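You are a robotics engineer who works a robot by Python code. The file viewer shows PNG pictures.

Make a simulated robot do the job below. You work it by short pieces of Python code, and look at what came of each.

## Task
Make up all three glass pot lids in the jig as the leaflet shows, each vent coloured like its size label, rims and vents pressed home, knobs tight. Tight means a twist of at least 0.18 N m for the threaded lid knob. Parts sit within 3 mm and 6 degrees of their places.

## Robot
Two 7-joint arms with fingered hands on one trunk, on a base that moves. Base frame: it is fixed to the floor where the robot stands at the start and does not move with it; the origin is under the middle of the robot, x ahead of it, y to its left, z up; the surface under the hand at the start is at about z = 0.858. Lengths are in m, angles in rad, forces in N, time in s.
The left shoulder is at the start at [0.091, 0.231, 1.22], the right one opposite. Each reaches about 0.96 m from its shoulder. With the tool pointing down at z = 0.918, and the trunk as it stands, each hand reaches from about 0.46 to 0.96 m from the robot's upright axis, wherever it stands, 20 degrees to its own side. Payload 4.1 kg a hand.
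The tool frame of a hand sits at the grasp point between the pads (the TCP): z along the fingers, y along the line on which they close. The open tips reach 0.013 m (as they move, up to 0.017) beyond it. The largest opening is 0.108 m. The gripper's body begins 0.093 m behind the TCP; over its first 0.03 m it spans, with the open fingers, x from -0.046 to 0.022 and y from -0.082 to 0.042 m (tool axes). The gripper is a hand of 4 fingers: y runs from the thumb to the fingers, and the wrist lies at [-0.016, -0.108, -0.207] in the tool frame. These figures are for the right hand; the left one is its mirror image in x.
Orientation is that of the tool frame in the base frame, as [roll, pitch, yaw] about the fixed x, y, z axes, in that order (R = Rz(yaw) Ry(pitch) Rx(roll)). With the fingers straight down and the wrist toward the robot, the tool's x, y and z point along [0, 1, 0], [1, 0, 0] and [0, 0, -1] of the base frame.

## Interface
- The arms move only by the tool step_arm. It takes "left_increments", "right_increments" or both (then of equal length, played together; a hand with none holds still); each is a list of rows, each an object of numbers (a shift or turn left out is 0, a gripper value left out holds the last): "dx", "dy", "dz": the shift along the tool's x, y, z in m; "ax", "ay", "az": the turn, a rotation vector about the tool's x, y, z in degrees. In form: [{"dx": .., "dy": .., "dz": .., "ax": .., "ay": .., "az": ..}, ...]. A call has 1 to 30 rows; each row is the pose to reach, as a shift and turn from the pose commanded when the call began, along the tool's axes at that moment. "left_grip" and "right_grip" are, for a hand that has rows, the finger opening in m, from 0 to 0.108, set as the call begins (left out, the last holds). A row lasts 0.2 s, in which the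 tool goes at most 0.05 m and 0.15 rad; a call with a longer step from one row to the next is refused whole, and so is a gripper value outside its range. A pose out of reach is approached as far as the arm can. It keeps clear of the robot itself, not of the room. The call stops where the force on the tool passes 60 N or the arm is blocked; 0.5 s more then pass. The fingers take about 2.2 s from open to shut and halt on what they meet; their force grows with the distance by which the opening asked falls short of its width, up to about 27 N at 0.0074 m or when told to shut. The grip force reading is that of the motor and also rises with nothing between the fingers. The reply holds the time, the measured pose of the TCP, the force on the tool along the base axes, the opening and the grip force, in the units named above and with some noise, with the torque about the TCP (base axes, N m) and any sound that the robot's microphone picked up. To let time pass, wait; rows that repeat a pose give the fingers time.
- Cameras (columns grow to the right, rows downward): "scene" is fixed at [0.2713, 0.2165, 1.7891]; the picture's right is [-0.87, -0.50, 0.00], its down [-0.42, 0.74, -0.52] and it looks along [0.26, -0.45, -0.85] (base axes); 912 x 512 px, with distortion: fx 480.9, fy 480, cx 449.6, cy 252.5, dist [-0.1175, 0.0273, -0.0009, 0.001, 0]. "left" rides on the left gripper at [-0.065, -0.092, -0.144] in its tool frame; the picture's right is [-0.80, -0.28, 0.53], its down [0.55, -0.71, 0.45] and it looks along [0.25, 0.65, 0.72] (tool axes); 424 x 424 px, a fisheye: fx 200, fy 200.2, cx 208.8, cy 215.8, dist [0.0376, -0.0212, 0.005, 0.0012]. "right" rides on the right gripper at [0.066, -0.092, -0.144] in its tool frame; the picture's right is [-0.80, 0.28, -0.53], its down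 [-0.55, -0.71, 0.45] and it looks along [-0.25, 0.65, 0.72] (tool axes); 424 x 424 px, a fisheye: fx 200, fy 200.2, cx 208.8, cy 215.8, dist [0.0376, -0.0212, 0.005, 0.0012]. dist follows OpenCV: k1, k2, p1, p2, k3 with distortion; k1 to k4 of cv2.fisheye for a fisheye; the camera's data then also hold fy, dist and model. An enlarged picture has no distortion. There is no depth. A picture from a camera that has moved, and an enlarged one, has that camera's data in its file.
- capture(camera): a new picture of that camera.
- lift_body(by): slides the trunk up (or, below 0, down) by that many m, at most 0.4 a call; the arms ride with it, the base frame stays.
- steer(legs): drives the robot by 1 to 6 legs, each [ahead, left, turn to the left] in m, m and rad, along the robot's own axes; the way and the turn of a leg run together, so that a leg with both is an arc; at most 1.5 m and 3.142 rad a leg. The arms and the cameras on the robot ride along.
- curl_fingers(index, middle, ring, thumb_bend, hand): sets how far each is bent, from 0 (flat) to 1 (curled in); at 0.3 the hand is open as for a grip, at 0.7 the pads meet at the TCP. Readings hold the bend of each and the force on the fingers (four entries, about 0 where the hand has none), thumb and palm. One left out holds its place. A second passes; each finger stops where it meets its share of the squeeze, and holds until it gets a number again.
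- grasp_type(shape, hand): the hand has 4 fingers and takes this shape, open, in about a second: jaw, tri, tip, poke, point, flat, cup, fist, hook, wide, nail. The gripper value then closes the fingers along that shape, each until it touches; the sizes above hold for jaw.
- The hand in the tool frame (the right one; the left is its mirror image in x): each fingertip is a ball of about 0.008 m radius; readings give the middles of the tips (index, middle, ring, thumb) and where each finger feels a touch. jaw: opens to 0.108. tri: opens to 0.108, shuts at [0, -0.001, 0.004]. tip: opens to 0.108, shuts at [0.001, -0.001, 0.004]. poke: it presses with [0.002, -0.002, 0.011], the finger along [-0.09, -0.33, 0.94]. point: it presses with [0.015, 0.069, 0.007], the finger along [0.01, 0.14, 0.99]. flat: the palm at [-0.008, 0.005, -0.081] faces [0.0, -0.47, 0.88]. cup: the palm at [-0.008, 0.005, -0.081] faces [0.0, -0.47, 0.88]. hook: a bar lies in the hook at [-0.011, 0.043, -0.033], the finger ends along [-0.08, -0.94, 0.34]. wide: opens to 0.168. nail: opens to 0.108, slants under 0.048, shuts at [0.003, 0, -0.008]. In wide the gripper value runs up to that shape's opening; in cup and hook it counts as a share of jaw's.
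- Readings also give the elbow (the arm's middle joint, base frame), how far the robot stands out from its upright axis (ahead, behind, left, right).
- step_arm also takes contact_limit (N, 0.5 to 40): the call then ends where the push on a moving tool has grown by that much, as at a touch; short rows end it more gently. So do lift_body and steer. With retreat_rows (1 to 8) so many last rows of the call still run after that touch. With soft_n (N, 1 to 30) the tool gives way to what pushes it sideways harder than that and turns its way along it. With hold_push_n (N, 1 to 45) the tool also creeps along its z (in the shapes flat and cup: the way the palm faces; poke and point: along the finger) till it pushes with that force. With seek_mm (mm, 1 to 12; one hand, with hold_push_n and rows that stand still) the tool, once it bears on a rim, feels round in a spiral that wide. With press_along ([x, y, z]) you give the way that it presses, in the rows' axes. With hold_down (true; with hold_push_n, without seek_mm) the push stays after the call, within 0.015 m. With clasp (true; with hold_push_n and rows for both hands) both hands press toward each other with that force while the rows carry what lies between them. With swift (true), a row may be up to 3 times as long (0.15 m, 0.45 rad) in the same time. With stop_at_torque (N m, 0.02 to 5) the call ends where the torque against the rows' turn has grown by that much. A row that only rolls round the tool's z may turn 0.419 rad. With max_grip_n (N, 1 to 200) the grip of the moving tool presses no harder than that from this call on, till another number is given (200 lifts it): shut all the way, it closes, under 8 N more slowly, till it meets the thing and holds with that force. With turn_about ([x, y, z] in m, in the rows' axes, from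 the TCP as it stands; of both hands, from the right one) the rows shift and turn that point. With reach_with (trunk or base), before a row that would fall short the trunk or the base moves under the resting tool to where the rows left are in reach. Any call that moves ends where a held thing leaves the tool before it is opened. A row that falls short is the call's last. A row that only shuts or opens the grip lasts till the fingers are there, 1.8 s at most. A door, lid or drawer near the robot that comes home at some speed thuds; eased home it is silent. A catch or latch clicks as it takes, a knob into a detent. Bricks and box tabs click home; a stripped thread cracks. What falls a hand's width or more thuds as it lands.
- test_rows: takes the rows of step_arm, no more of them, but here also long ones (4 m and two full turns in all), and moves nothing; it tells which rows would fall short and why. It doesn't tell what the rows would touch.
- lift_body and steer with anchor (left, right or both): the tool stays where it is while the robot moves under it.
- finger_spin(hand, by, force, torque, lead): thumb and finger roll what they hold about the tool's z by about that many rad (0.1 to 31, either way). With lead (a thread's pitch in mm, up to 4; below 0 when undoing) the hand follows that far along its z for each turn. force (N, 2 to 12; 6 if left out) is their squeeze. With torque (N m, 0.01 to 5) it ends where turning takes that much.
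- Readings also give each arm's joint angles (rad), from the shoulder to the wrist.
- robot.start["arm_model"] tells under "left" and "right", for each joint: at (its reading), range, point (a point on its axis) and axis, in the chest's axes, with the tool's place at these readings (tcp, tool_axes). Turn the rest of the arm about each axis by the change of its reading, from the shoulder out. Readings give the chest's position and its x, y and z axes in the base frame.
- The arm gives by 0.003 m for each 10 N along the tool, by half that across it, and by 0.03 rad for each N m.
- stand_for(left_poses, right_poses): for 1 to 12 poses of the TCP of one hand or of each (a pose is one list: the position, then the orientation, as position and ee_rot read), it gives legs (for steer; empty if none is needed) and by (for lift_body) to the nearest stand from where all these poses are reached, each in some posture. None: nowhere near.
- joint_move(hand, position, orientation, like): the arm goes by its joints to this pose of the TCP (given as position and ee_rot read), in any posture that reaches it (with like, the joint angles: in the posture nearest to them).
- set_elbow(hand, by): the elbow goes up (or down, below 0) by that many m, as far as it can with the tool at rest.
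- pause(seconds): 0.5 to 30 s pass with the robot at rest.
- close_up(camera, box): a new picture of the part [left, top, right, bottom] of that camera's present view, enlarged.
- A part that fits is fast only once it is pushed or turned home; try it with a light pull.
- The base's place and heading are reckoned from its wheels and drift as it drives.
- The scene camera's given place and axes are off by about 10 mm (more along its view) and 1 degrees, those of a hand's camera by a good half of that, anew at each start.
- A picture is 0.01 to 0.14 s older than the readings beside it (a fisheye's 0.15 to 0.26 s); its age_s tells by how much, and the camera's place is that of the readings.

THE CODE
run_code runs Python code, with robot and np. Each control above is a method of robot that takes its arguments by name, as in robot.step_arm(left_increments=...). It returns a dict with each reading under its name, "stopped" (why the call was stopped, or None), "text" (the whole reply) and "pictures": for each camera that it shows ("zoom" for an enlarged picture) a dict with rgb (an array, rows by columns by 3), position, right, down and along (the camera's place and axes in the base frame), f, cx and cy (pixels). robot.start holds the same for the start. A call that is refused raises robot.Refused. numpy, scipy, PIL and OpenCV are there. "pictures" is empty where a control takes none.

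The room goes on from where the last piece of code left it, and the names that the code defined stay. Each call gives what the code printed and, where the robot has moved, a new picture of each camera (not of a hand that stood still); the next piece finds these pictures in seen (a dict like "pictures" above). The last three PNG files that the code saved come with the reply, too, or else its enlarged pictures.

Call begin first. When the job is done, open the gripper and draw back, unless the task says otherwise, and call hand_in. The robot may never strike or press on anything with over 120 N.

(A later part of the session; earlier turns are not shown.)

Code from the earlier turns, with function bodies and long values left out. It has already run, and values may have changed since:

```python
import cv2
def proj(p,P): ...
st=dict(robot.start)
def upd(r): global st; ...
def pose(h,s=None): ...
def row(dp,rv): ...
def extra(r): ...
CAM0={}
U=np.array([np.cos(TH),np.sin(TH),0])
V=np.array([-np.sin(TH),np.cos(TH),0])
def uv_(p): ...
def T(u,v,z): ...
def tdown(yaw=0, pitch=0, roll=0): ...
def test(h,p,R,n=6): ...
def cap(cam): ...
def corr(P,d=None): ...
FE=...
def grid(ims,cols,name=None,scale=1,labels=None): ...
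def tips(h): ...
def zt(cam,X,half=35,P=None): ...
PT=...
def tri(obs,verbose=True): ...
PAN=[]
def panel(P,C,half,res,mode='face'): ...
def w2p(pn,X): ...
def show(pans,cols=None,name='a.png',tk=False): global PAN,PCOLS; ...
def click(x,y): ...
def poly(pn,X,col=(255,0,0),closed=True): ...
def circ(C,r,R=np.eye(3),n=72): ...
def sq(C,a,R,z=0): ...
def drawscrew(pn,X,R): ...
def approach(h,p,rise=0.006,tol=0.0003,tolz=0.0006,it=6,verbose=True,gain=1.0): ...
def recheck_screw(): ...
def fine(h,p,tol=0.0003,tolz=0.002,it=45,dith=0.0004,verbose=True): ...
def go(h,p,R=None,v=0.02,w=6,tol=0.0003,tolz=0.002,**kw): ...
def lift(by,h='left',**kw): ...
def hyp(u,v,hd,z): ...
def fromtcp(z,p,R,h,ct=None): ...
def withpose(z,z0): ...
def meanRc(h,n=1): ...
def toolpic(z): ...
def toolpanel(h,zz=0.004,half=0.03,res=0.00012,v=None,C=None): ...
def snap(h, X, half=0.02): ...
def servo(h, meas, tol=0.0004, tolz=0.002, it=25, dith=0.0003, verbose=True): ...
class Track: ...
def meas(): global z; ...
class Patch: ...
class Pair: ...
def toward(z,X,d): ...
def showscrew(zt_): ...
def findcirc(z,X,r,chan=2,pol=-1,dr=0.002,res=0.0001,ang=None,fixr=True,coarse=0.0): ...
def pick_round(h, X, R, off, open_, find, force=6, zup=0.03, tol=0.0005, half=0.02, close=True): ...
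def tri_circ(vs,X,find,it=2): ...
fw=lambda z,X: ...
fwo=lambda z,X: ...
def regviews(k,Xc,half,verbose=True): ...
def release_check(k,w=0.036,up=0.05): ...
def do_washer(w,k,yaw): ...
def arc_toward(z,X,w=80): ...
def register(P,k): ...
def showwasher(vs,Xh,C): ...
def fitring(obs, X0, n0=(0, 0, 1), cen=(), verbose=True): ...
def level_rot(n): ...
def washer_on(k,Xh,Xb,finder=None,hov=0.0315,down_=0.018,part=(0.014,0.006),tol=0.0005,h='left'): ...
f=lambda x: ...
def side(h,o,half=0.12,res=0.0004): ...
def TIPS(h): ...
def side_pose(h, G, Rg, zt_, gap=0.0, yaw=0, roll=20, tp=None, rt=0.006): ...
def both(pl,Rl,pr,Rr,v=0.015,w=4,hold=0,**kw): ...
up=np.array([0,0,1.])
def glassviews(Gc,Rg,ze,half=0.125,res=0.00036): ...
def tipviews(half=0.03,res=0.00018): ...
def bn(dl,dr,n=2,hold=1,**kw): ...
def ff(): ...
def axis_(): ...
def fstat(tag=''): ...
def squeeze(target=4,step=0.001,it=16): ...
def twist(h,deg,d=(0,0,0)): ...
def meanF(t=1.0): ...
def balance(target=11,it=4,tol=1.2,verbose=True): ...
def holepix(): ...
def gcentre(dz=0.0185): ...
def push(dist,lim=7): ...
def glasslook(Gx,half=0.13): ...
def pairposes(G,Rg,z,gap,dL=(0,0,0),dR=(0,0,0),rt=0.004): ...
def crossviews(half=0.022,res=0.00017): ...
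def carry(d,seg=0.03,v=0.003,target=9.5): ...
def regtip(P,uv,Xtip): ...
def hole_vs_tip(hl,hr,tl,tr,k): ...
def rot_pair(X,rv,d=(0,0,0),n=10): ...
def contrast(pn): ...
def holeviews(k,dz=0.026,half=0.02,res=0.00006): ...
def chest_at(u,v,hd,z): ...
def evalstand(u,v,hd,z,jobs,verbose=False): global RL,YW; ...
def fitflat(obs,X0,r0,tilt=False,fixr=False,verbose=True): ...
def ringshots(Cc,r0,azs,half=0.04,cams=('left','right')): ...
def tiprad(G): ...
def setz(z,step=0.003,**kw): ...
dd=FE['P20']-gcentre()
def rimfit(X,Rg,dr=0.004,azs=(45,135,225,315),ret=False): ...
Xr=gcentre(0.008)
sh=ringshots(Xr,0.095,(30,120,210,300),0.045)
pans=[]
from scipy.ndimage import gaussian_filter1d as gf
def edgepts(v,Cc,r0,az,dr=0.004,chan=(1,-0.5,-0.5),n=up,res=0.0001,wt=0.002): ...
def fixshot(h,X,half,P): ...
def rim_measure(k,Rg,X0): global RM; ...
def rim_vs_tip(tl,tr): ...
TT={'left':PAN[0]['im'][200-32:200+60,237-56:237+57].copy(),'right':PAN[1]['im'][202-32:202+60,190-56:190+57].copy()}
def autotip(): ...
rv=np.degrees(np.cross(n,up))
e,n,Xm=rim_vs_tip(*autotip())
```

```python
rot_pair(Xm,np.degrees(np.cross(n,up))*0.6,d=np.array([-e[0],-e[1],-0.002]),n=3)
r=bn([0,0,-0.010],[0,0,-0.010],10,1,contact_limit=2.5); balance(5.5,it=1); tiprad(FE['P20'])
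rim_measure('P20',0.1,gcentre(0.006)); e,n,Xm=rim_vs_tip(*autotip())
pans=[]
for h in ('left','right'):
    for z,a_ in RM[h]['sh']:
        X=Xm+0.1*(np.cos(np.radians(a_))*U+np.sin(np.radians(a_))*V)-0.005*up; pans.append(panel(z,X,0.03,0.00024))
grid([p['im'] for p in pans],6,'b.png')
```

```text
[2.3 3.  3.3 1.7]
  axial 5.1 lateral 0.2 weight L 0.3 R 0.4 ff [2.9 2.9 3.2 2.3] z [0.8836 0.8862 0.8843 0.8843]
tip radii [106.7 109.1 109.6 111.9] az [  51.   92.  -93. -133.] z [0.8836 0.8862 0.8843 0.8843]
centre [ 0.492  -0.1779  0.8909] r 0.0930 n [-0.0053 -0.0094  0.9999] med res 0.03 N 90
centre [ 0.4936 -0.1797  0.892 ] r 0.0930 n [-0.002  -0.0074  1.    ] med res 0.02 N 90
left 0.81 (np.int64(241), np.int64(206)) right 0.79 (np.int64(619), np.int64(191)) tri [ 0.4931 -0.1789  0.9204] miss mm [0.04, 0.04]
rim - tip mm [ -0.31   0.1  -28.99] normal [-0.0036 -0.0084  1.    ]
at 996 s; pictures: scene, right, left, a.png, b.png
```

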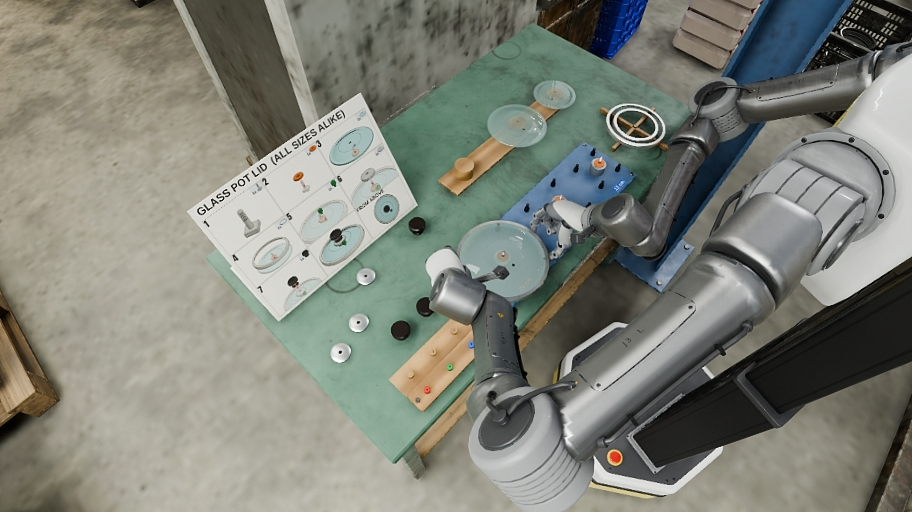

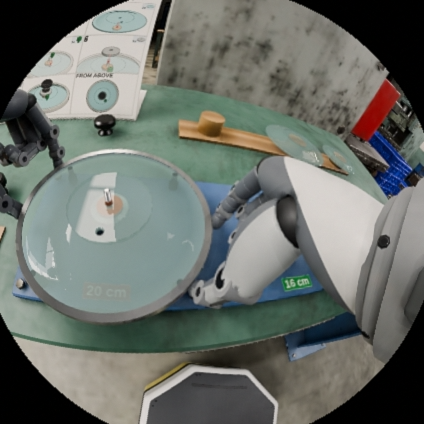

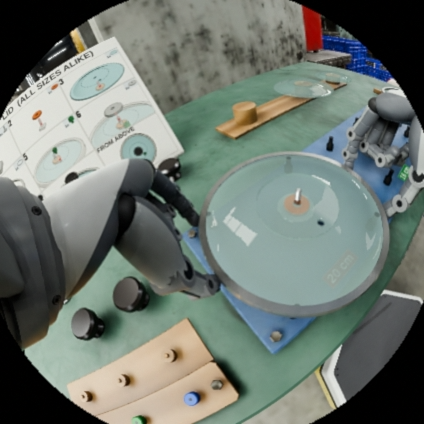

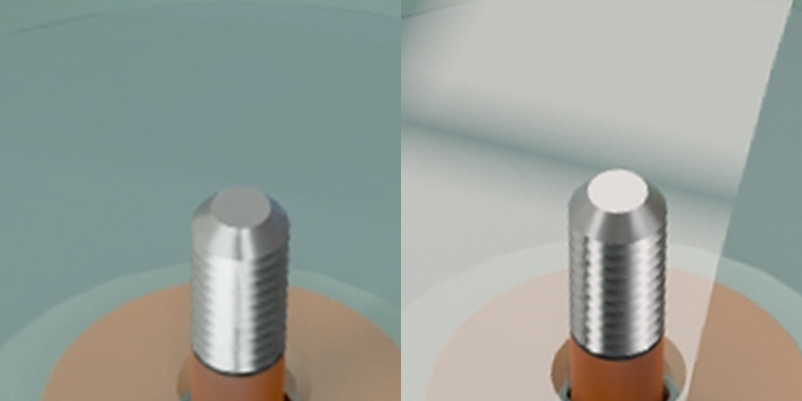

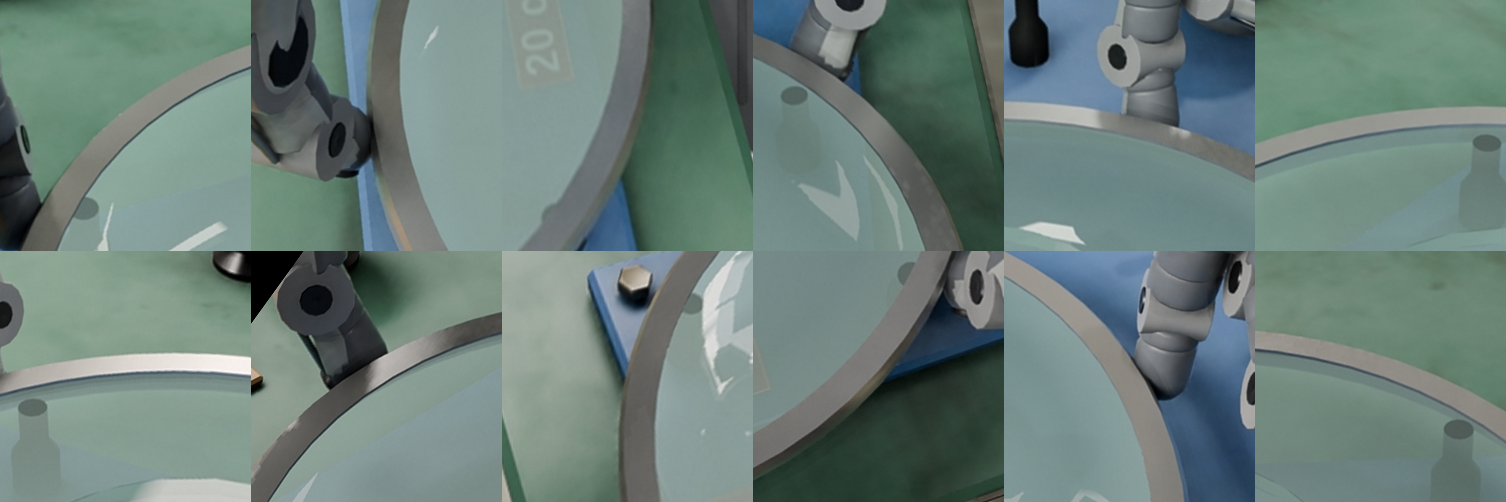

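```python
for i in range(5):
    r=bn([0,0,-0.0012],[0,0,-0.0012],1,1); extra(r); FL,FR=meanF(0.8); extra(r)
    print(i,'Fz',FL[2].round(1),FR[2].round(1),'ff',ff(),np.r_[tips('left')[[0,3],2],tips('right')[[0,3],2]].round(4))
    if min(FL[2],FR[2])>1.5 or max(FL[2],FR[2])>3: break
rim_measure('P20',0.1,gcentre(0.006)); e,n,Xm=rim_vs_tip(*autotip())
```

```text
0 Fz -0.5 -0.1 ff [3.2 2.7 3.1 2.4] [0.8839 0.8853 0.8842 0.8845]
1 Fz 0.0 1.4 ff [2.3 2.2 2.5 2.5] [0.8838 0.8831 0.8816 0.8829]
2 Fz 1.5 0.8 ff [3.  2.7 2.7 2.5] [0.8823 0.8814 0.8823 0.883 ]
3 Fz 1.9 1.8 ff [2.8 2.5 2.4 2.5] [0.8804 0.8814 0.8798 0.8812]
centre [ 0.4925 -0.1785  0.8887] r 0.0930 n [-0.0043  0.0024  1.    ] med res 0.01 N 90
centre [ 0.4931 -0.179   0.8894] r 0.0930 n [ 0.0015 -0.0013  1.    ] med res 0.01 N 90
left 0.8 (np.int64(240), np.int64(206)) right 0.8 (np.int64(603), np.int64(203)) tri [ 0.4931 -0.1787  0.9197] miss mm [0.13, 0.13]
rim - tip mm [ -0.31  -0.08 -30.63] normal [-0.0014  0.0006  1.    ]
at 1003 s; pictures: scene, right, left, a.png
```

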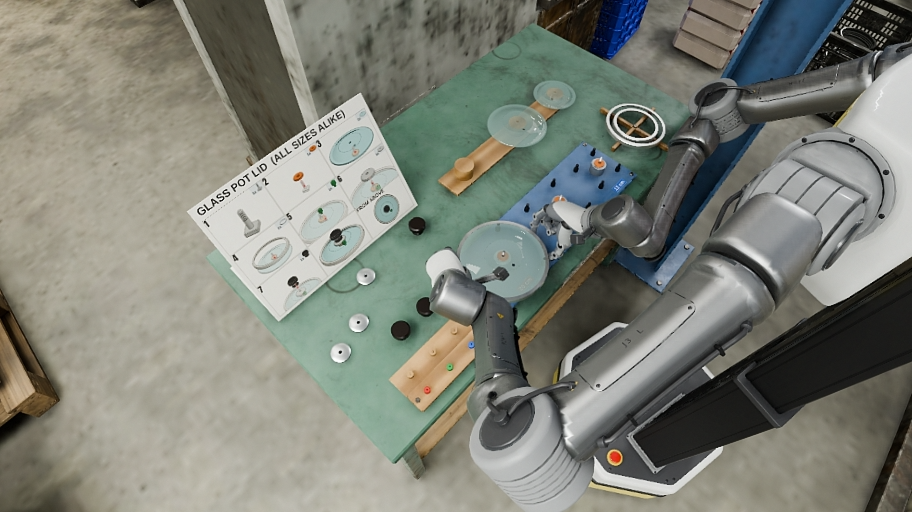

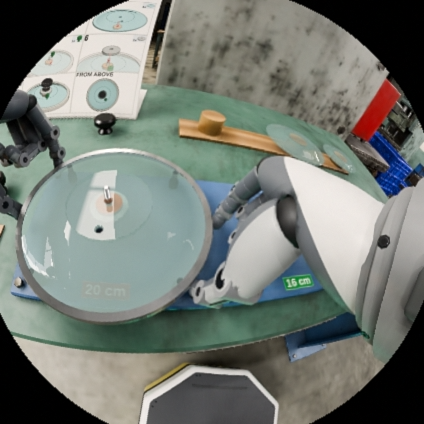

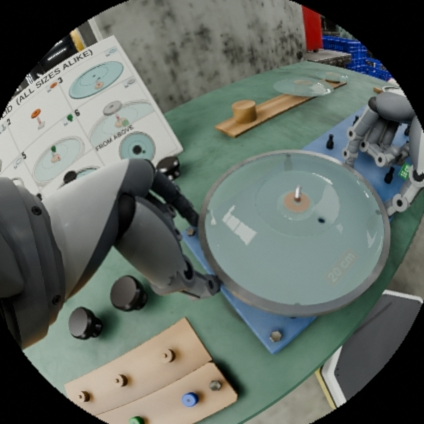

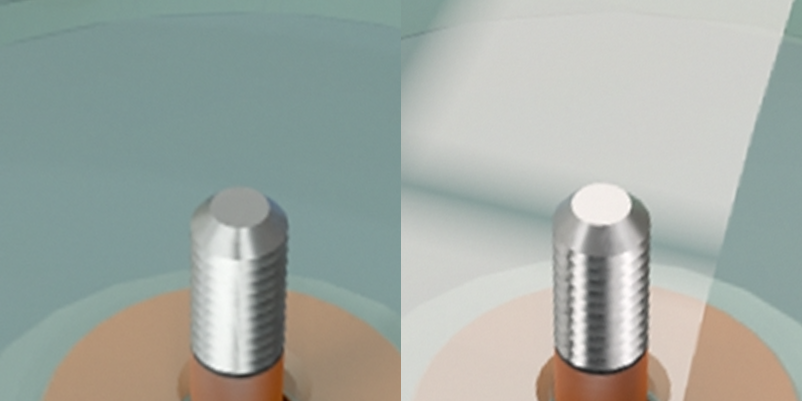

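```python
a,dd=axis_(); a[2]=0; a/=np.linalg.norm(a)
bn([0,0,0.001],[0,0,0.001],1,0)
r=bn(a*0.005,-a*0.005,4,1); fstat()
r=bn(a*0.004,-a*0.004,2,0); fstat()
r=bn([0,0,0.05],[0,0,0.05],5,1)
rim_measure('P20',0.1,Xm); e,n,Xm=rim_vs_tip(*autotip())
for h in ('left','right'): upd(robot.grasp_type(shape='poke',hand=h))
for h in ('left','right'): print(st[h+'_fingertips'],st[h+'_bend'],st[h+'_opening'] if h+'_opening' in st else '')
PK={'right':np.array([0.002,-0.002,0.011]),'left':np.array([-0.002,-0.002,0.011])}
FD={'right':np.array([-0.09,-0.33,0.94]),'left':np.array([0.09,-0.33,0.94])}
for h,sg in (('left',1),('right',-1)):
    R=tdown(-10,12,-sg*8); print(h,uv_(R@FD[h]))
print(list(st.keys()))
```

```text
sep 208.9 ff [0.3 0.1 0.  0. ] FL [2.5 4.4 2.4] FR [-1.3 -4.4  1.5] z [0.8795 0.8787 0.88   0.8816]
 sep 219.0 ff [0.  0.  0.1 0. ] FL [2.5 4.4 2.4] FR [-1.3 -4.4  1.5] z [0.8811 0.8802 0.8793 0.8807]
centre [ 0.4919 -0.1775  0.8899] r 0.0930 n [-0.0043 -0.0012  1.    ] med res 0.01 N 90
centre [ 0.4933 -0.1799  0.8903] r 0.0930 n [ 0.0019 -0.0026  1.    ] med res 0.08 N 90
left 0.88 (np.int64(239), np.int64(215)) right 0.97 (np.int64(610), np.int64(207)) tri [ 0.4927 -0.1784  0.9206] miss mm [0.0, 0.0]
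rim - tip mm [ -0.14  -0.25 -30.55] normal [-0.0012 -0.0019  1.    ]
[[-0.0025, 0.0, 0.0025], [0.0095, -0.0039, -0.0502], [0.0271, -0.0081, -0.0583], [-0.0059, -0.0031, -0.0446]] [0.71, 0.93, 0.95, 1.0] 
[[0.0019, 0.0034, 0.0044], [-0.0098, -0.0046, -0.0479], [-0.0267, -0.0086, -0.0532], [0.0062, -0.0005, -0.041]] [0.69, 0.91, 0.91, 1.0] 
left [-0.132  -0.0191 -0.9914]
right [-0.1175  0.0631 -0.9914]
['stopped', 'text', 'time_s', 'left_position', 'left_ee_rot', 'left_ft_force', 'left_wrist_torque', 'left_gripper_width', 'left_gripper_force', 'left_shape', 'left_bend', 'left_finger forces', 'left_fingertips', 'left_joint angles', 'left_elbow', 'right_position', 'right_ee_rot', 'right_ft_force', 'right_wrist_torque', 'right_gripper_width', 'right_gripper_force', 'right_shape', 'right_bend', 'right_finger forces', 'right_fingertips', 'right_joint angles', 'right_elbow', 'trunk travel left (down, up)', 'robot x, y, heading', 'stands out', 'chest position', 'chest axes', 'pictures', 'arm_model', 'left_mean force', 'right_mean force', "left joints allow a turn about the tool's z of", "right joints allow a turn about the tool's z of", 'left_touch', 'stopped in row 7 (left hand)', 'stopped in row 2 (left hand)', 'right_touch', 'stopped in row 5 (left hand)', 'stopped in row 1 (left hand)', 'stopped in row 6 (left hand)', 'stopped in row 4 (right hand)', 'stopped in row 2 (right hand)', 'heard']
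at 1012 s; pictures: scene, right, left, a.png
```

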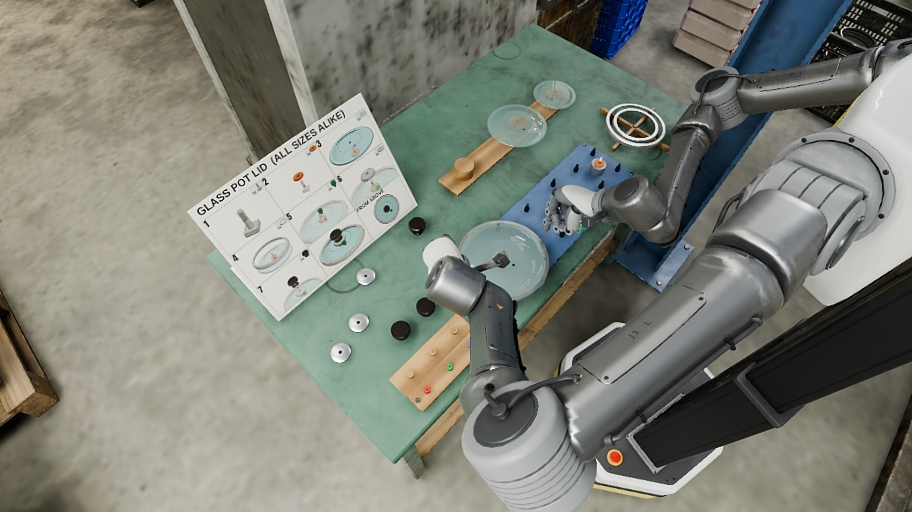

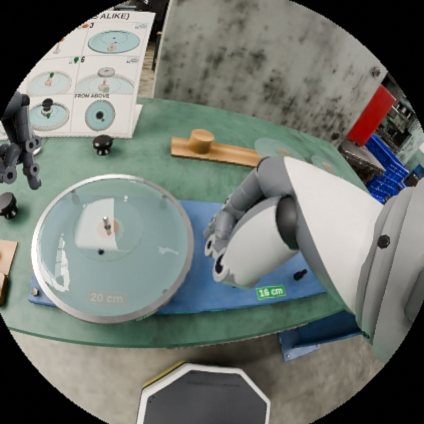

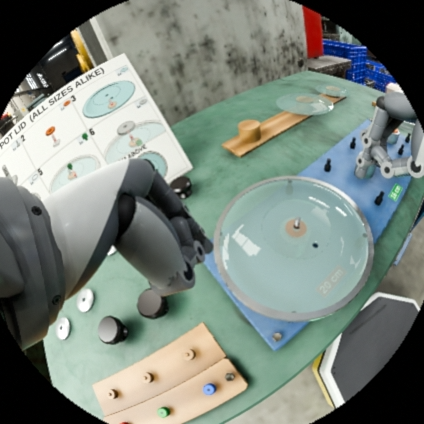

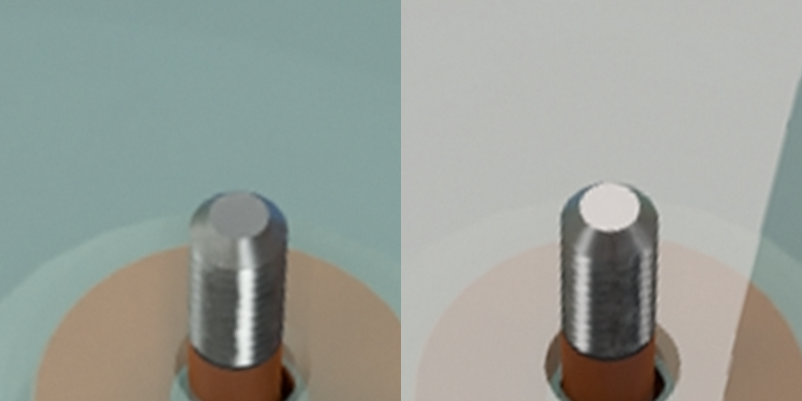

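```python
print(st['heard'])
_upd0=upd
def upd(r):
    if isinstance(r,dict) and 'heard' in r: print('  ** heard:',r['heard'],'at',r.get('time_s'))
    return _upd0(r)
def azv(a_): return np.cos(np.radians(a_))*U+np.sin(np.radians(a_))*V
def pokepose(h,X,yaw,pitch=14,roll=6):
    R=tdown(yaw,pitch,-roll if h=='left' else roll); t=np.array(st[h+'_fingertips'])[0]
    return X+0.008*up-R@t,R
Cc=T(0.4928,-0.1786,0.890); upd(robot.pause(seconds=0.5))
(pl,Rl),(pr,Rr)=pokepose('left',Cc+0.0975*azv(45)+0.03*up,-15),pokepose('right',Cc+0.0975*azv(-135)+0.03*up,15)
test('left',pl,Rl); test('right',pr,Rr)
r=both(pl,Rl,pr,Rr,v=0.015,w=4)
r=both(pl-0.024*up,Rl,pr-0.024*up,Rr,v=0.006,hold=1)
def pokeviews(Cc,Rg,half=0.025):
    pans=[]; upd(robot.pause(seconds=0.5))
    for cam in ('left','right'):
        P=cap(cam)
        for h in ('left','right'):
            t=tips(h)[0]-0.008*up; pans.append(panel(fixshot(cam,t,half,P),t,half,half/165))
    show(pans,4)
    for h in ('left','right'):
        e=uv_(tips(h)[0]-Cc); print(h,'r %.1f az %.0f dz %.1f'%(np.hypot(*e[:2])*1000,np.degrees(np.arctan2(e[1],e[0])),e[2]*1000))
pokeviews(Cc,0.1)
```

```text
snap
[ 0.5619 -0.1069  0.9302] every row is in reach | q [-0.34  1.06 -0.39  2.04  0.01 -0.5   1.1 ] 0.0 elb [0.15 0.15 1.19]
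[ 0.425  -0.251   0.9306] every row is in reach | q [ 1.15 -0.02 -2.    1.78  0.   -1.38  2.08] 0.0 elb [ 0.36 -0.64  1.2 ]
left r 96.9 az 45 dz 14.2
right r 96.2 az -135 dz 13.7
at 1017 s; pictures: scene, right, left, a.png
```

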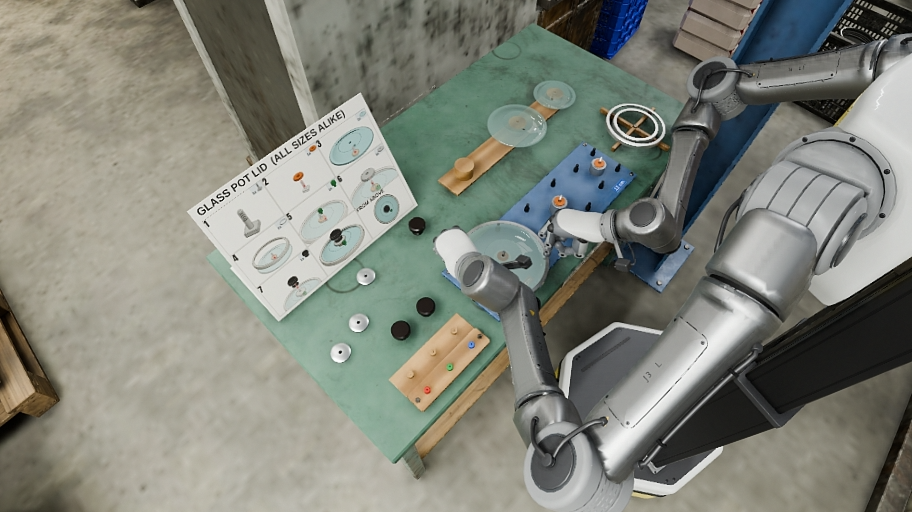

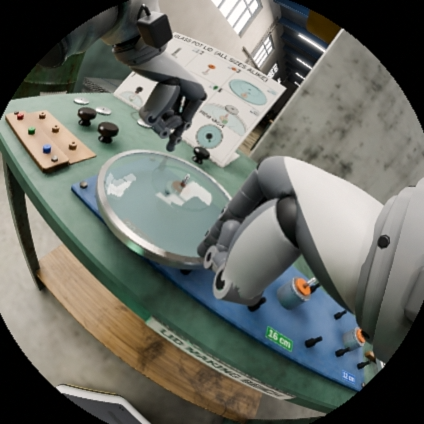

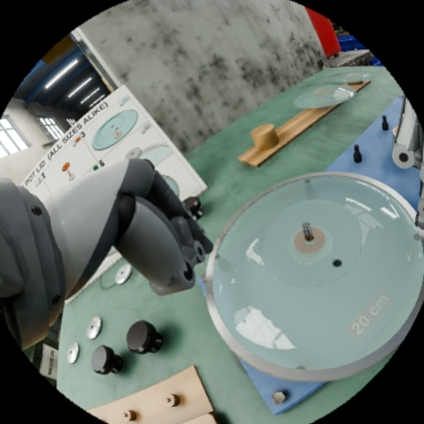

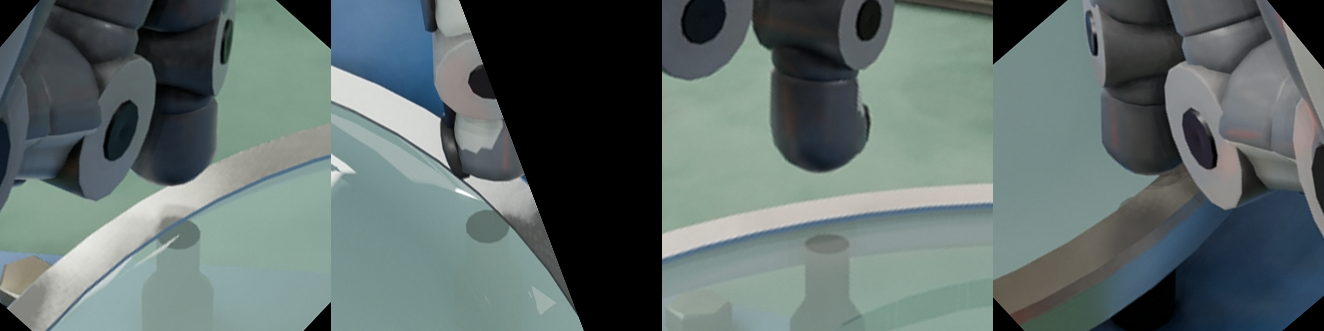

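```python
def press2(F=15,it=14,hands=('left','right')):
    for i in range(it):
        FL,FR=meanF(0.5); f={'left':FL[2],'right':FR[2]}
        print(i,'Fz %.1f %.1f'%(FL[2],FR[2]),'Fxy',FL[:2].round(1),FR[:2].round(1),'tip z',[round(float(tips(h)[0,2]),4) for h in hands])
        if all(f[h]>F-1.5 for h in hands): break
        d={h:(np.clip((F-f[h])*0.0003,0,0.0015) if h in hands else 0) for h in f}
        bn([0,0,-d['left']],[0,0,-d['right']],1,1)
bn(0.0006*azv(45),0.0012*azv(-135),1,0)
r=bn([0,0,-0.005],[0,0,-0.005],5,0,contact_limit=2)
press2(15)
pokeviews(Cc,0.1)
```

```text
0 Fz -0.4 -0.2 Fxy [-0.  -0.3] [-0.1 -0. ] tip z [0.8989, 0.8986]
1 Fz 0.5 0.1 Fxy [0.2 0.1] [-0.3  0.2] tip z [0.8981, 0.8977]
2 Fz 2.4 2.0 Fxy [-0.1  0.1] [0.1 0.6] tip z [0.8974, 0.8977]
3 Fz 3.8 4.7 Fxy [-1.3  0.6] [0.3 1.4] tip z [0.8977, 0.8956]
4 Fz 6.6 9.4 Fxy [-1.9 -1.4] [1.2 1.5] tip z [0.897, 0.8984]
5 Fz 10.5 11.7 Fxy [0.6 1.5] [ 0.5 -0.2] tip z [0.8963, 0.8981]
6 Fz 11.5 12.0 Fxy [-0.6  0.7] [1.7 0.9] tip z [0.8965, 0.8956]
7 Fz 15.4 15.9 Fxy [-0.8  3.2] [-0.6 -0.8] tip z [0.8974, 0.8972]
left r 98.5 az 43 dz 7.6
right r 96.8 az -133 dz 7.2
at 1029 s; pictures: scene, right, left, a.png
```

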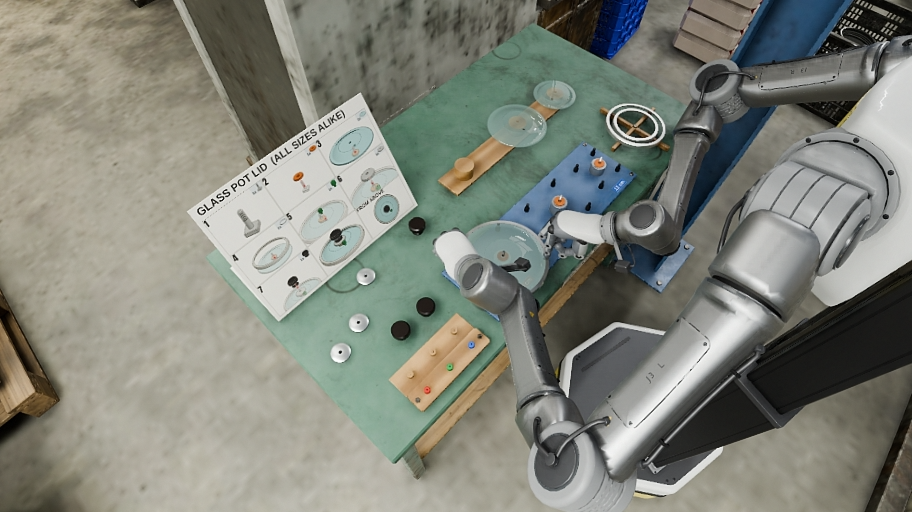

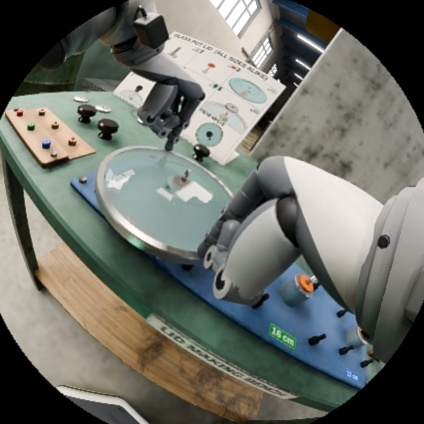

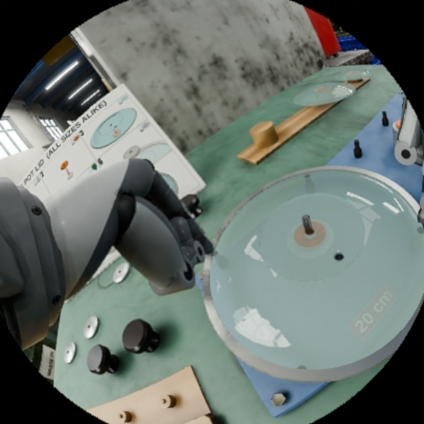

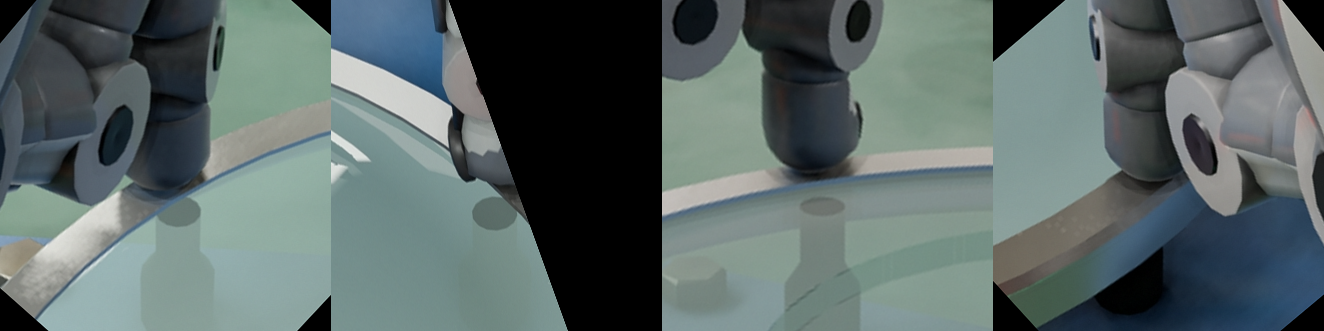

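```python
r=bn([0,0,0.006],[0,0,0.006],4,0); r=bn([0,0,0.04],[0,0,0.04],4,0)
for h in ('left','right'): upd(robot.grasp_type(shape='tip',hand=h))
def bgrip(w,n=5):
    z=[row([0,0,0],[0,0,0])]*n
    return upd(robot.step_arm(left_increments=z,right_increments=z,left_grip=w,right_grip=w))
bgrip(0.062); upd(robot.pause(seconds=0.5))
YW,RL=-5,18
(pl,Rl),(pr,Rr)=pairposes(Cc,0.102,0.93,0.005,rt=0.0075)
r=both(pl,Rl,pr,Rr,v=0.015,w=4,hold=1)
(pl,Rl),(pr,Rr)=pairposes(Cc,0.102,0.90,0.005,rt=0.0075)
r=both(pl,Rl,pr,Rr,v=0.01,w=4,hold=1); tiprad(Cc)
rim_measure('P20',0.1,Cc); e,n,Xm=rim_vs_tip(*autotip())
```

```text
tip radii [115.3 115.6 112.7 113.8] az [  66.  105.  -76. -116.] z [0.9014 0.9019 0.901  0.9007]
centre [ 0.4932 -0.1794  0.8907] r 0.0930 n [-0.0051  0.002   1.    ] med res 0.03 N 90
centre [ 0.4922 -0.1784  0.8899] r 0.0930 n [0.0014 0.0003 1.    ] med res 0.02 N 90
left 0.76 (np.int64(235), np.int64(180)) right 0.86 (np.int64(569), np.int64(208)) tri [ 0.4929 -0.1786  0.9208] miss mm [0.01, 0.01]
rim - tip mm [ -0.18  -0.27 -30.47] normal [-0.0018  0.0011  1.    ]
at 1040 s; pictures: scene, right, left, a.png
```

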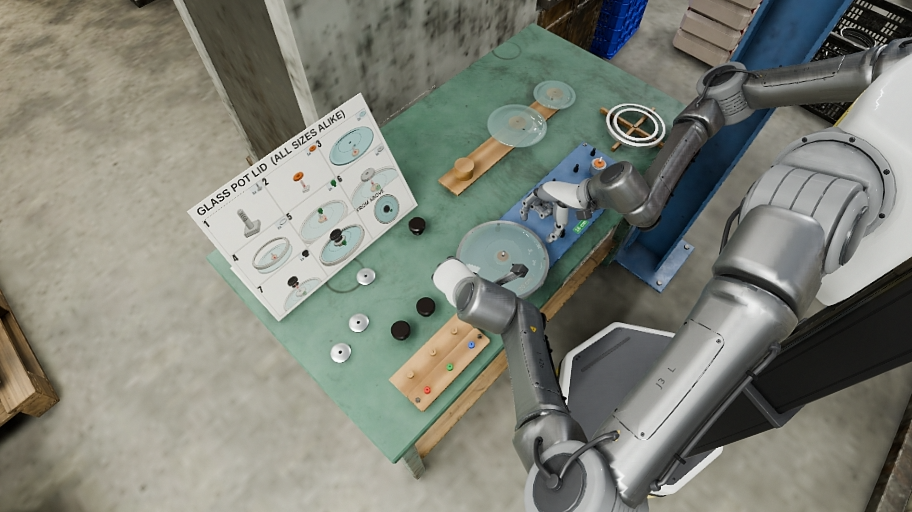

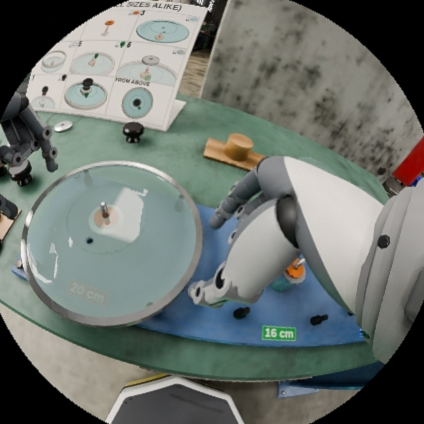

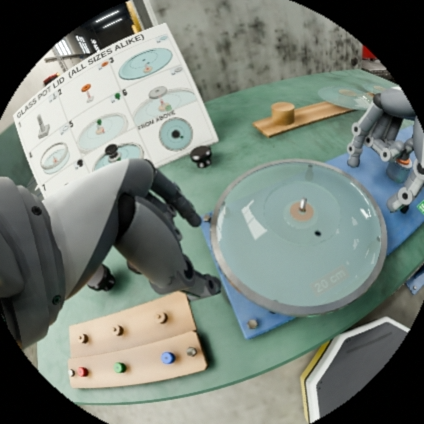

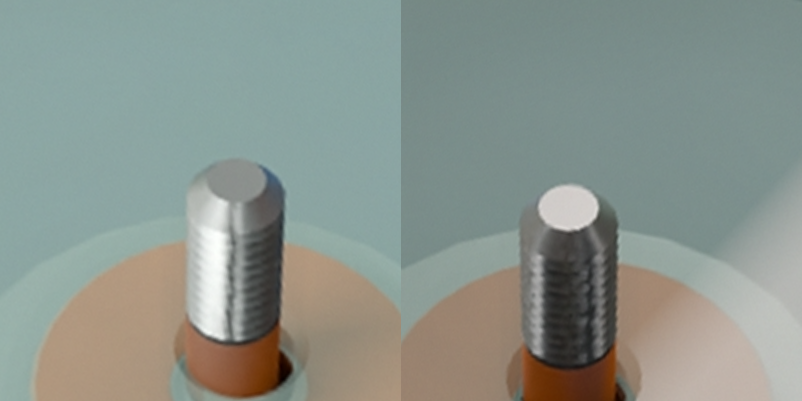

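```python
setz(0.882,contact_limit=3); tiprad(Cc)
squeeze(2.5); balance(7,tol=0.9); setz(0.882); balance(7,it=1)
for i in range(4):
    bn([0,0,0.0012],[0,0,0.0012],1,1); balance(7,it=1)
rim_measure('P20',0.1,Cc); e,n,Xm=rim_vs_tip(*autotip())
vs=holeviews('P20',0.012,0.025,0.000075)
```

```text
tip radii [114.8 116.9 114.5 114.3] az [  67.  106.  -75. -114.] z [0.8803 0.8808 0.88   0.8797]
0 sep 215.6 ff [0.  0.  0.  0.1] FL [-0.4 -0.1  0.1] FR [ 0.1  0.  -0.2] z [0.8813 0.8818 0.8819 0.8816]
1 sep 214.2 ff [0. 0. 0. 0.] FL [-0.1 -0.1  0.2] FR [ 0.4 -0.4  0. ] z [0.8812 0.8817 0.8816 0.8813]
2 sep 211.8 ff [0.1 0.1 0.1 0.2] FL [-0.2 -0.2  0.2] FR [ 0.4  0.3 -0. ] z [0.8815 0.882  0.8815 0.8812]
3 sep 212.0 ff [0.1 0.  0.1 0.5] FL [-0.1  0.5  0.4] FR [-0.3 -0.3 -0.2] z [0.8809 0.8814 0.8817 0.8814]
4 sep 207.5 ff [0.1 0.1 0.  1. ] FL [-0.1  0.   0. ] FR [-0.3 -0.9  0.2] z [0.8815 0.882  0.8818 0.8808]
5 sep 206.5 ff [0.3 0.1 0.  1.3] FL [ 0.3 -0.1  0.2] FR [-0.3 -1.4  0.2] z [0.8815 0.882  0.8818 0.8814]
6 sep 206.0 ff [3.7 3.4 1.9 4.5] FL [0.5 3.9 0.2] FR [-1.2 -4.2  0.2] z [0.8833 0.8831 0.8804 0.8816]
  axial 4.4 lateral -0.5 weight L -0.1 R -0.1 ff [1.9 2.1 0.3 3.6] z [0.881  0.8815 0.8827 0.8824]
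  axial 5.2 lateral -0.5 weight L -0.3 R 0.2 ff [2.5 2.8 0.7 4.4] z [0.8807 0.8811 0.8812 0.8813]
  axial 6.4 lateral -0.8 weight L -0.1 R -0.4 ff [2.7 3.1 0.8 5. ] z [0.8807 0.8811 0.8811 0.8813]
  axial 7.1 lateral -0.6 weight L 0.1 R -0.2 ff [2.5 4.1 0.9 5.8] z [0.8825 0.8827 0.8805 0.8815]
  axial 6.9 lateral -0.5 weight L 0.5 R 0.9 ff [2.4 4.  1.1 5.7] z [0.8813 0.8815 0.882  0.882 ]
  axial 6.2 lateral -0.6 weight L 1.6 R 1.7 ff [2.5 3.4 0.8 5.5] z [0.8831 0.8833 0.8853 0.8853]
  axial 6.6 lateral -0.6 weight L 1.7 R 1.7 ff [2.2 4.2 0.9 5.2] z [0.8847 0.8852 0.8875 0.8875]
  axial 5.9 lateral -0.4 weight L 1.7 R 1.3 ff [1.8 4.3 1.5 5.3] z [0.885  0.8855 0.8867 0.8866]
centre [ 0.495  -0.1778  0.8917] r 0.0930 n [ 0.033  -0.0001  0.9995] med res 0.09 N 90
centre [ 0.4953 -0.178   0.8936] r 0.0930 n [ 0.0398 -0.0019  0.9992] med res 0.02 N 90
left 0.64 (np.int64(175), np.int64(173)) right 0.45 (np.int64(569), np.int64(167)) tri [ 0.495  -0.1768  0.9215] miss mm [1.36, 1.36]
rim - tip mm [  0.19  -1.16 -28.8 ] normal [ 0.0364 -0.001   0.9993]
at 1062 s; pictures: scene, right, left, a.png
```

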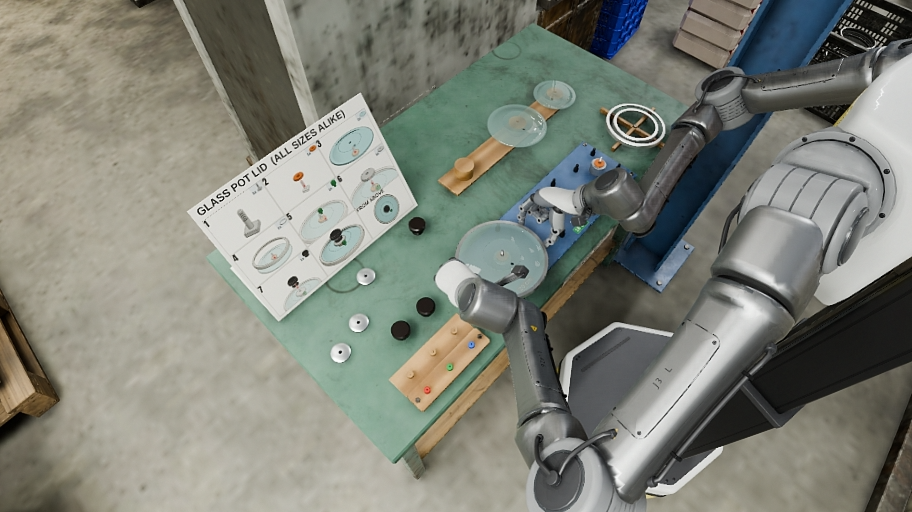

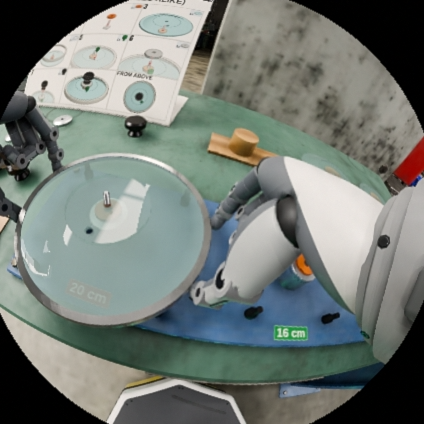

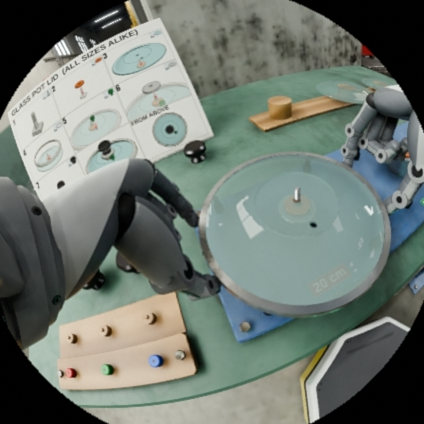

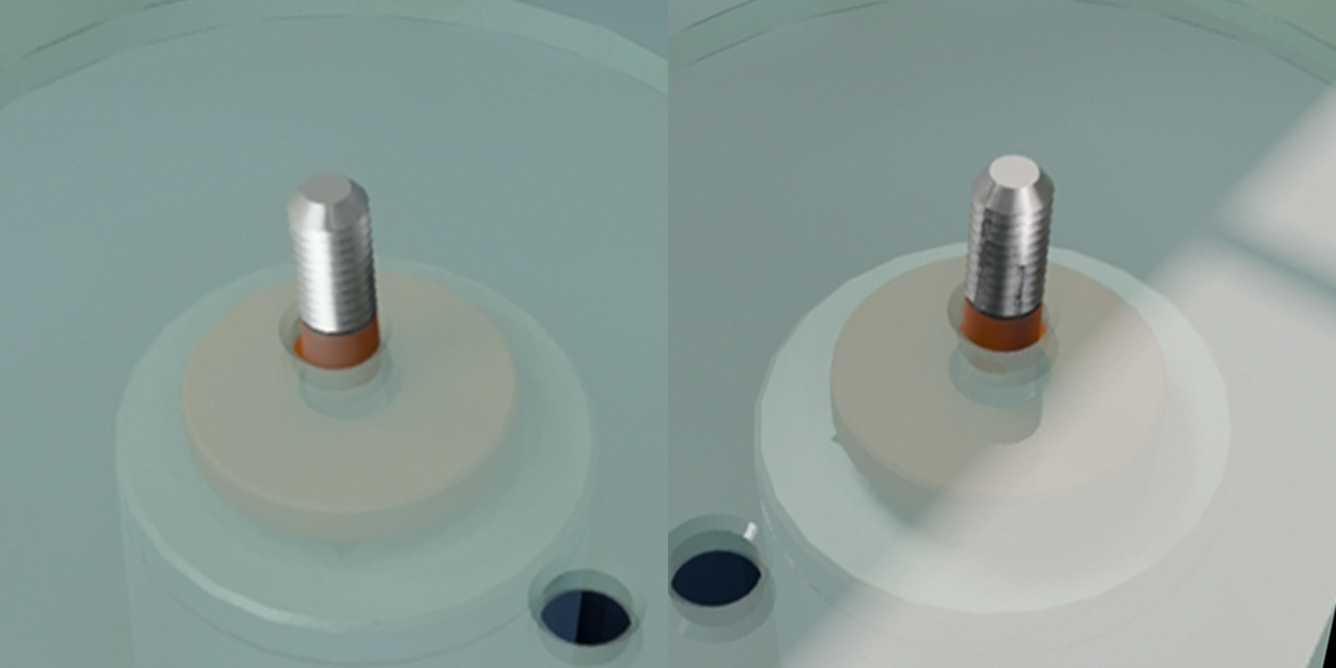

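```python
d=-0.0022*U-0.0006*V; bn(d,d,2,1); balance(7,it=1)
for i in range(4):
    bn([0,0,-0.0012],[0,0,-0.0012],1,1); FL,FR=meanF(0.6); print(uv_(FL).round(1),uv_(FR).round(1),np.r_[tips('left')[[0,3],2],tips('right')[[0,3],2]].round(4))
    if min(FL[2],FR[2])>-0.2: break
vs=holeviews('P20',0.012,0.025,0.000075)
```

```text
axial 6.5 lateral -0.2 weight L 1.7 R 1.3 ff [1.8 4.8 1.2 5. ] z [0.8858 0.8863 0.8872 0.8869]
[ 0.5  5.8 -1.8] [-1.2 -6.2 -1.1] [0.885  0.8853 0.8863 0.8867]
[ 0.9  4.  -1.5] [-0.6 -4.2 -1. ] [0.8847 0.885  0.8838 0.8845]
[ 0.7  5.5 -1.4] [-0.5 -5.4 -0.4] [0.8841 0.8844 0.8855 0.885 ]
[0.9 6.4 1.5] [-0.7 -6.2  0.2] [0.8835 0.8837 0.8839 0.8836]
at 1070 s; pictures: scene, right, a.png
```

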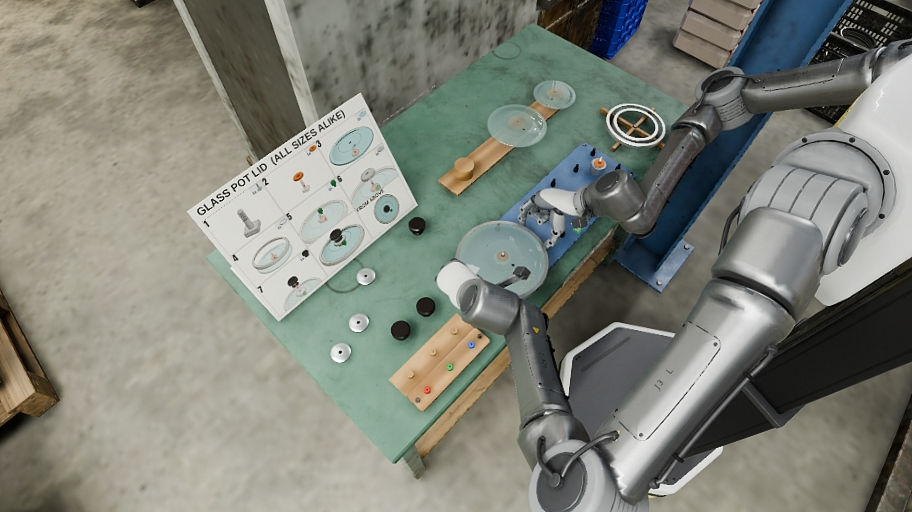

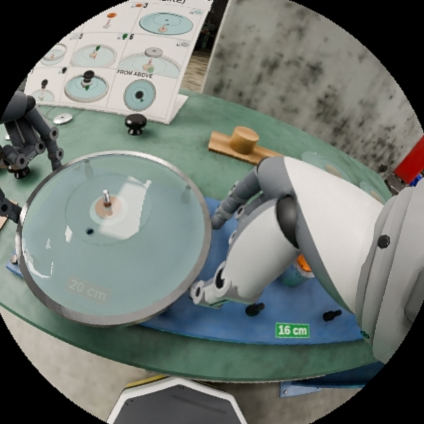

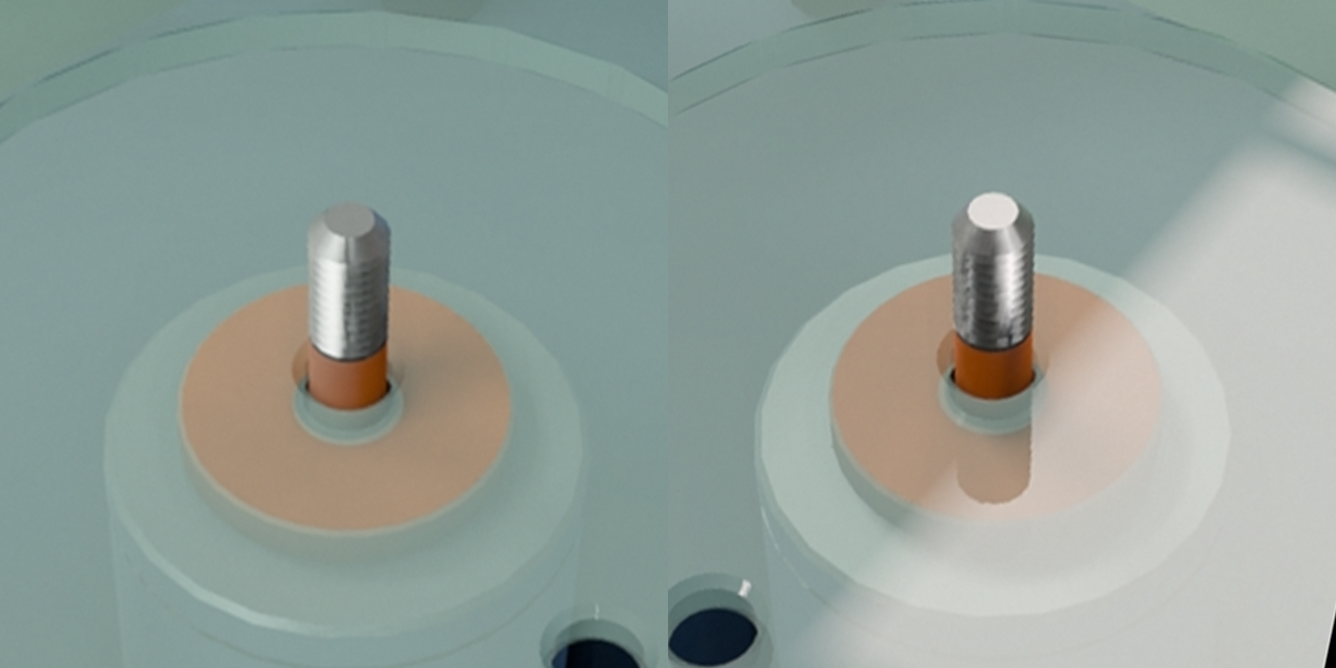

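```python
def release2(n=4):
    a,dd=axis_(); a[2]=0; a/=np.linalg.norm(a)
    for i in range(n):
        bn(a*0.0015,-a*0.0015,2,0)
    bn(a*0.003,-a*0.003,2,0); print(ff())
release2(); r=bn([0,0,0.03],[0,0,0.03],4,1)
rim_measure('P20',0.1,Cc); e,n,Xm=rim_vs_tip(*autotip())
r=bn([0,0,0.045],[0,0,0.045],3,0)
bgrip(0.056); upd(robot.pause(seconds=0.5))
YW,RL=0,20; G=PT['g16'].copy()
(pl,Rl),(pr,Rr)=pairposes(G,0.08,0.955,0.01,rt=0.0075)
r=both(pl,Rl,pr,Rr,v=0.025,w=4)
(pl,Rl),(pr,Rr)=pairposes(G,0.08,0.92,0.01,rt=0.0075)
r=both(pl,Rl,pr,Rr,v=0.012,w=4,hold=1)
print(st['left_joint angles'],st['right_joint angles'])
vs,pans=glassviews(G,0.08,0.878,half=0.11,res=0.00034); show(pans)
```

```text
stopped in row 2 (right hand): the held thing left the tool; the commanded pose is now the measured one
[0. 0. 0. 0.]
centre [ 0.4922 -0.1775  0.89  ] r 0.0930 n [-0.0053  0.0004  1.    ] med res 0.02 N 90
centre [ 0.4934 -0.1788  0.8914] r 0.0930 n [0.0029 0.0036 1.    ] med res 0.01 N 90
left 0.79 (np.int64(225), np.int64(210)) right 0.87 (np.int64(594), np.int64(185)) tri [ 0.4932 -0.1783  0.9212] miss mm [0.03, 0.03]
rim - tip mm [ -0.38   0.1  -30.47] normal [-0.0012  0.002   1.    ]
[0.518, 0.51, -0.775, 1.58, 0.218, -1.063, 1.374] [1.145, 0.524, -1.644, 1.243, 0.75, -0.419, 1.419]
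at 1087 s; pictures: scene, right, left, a.png
```

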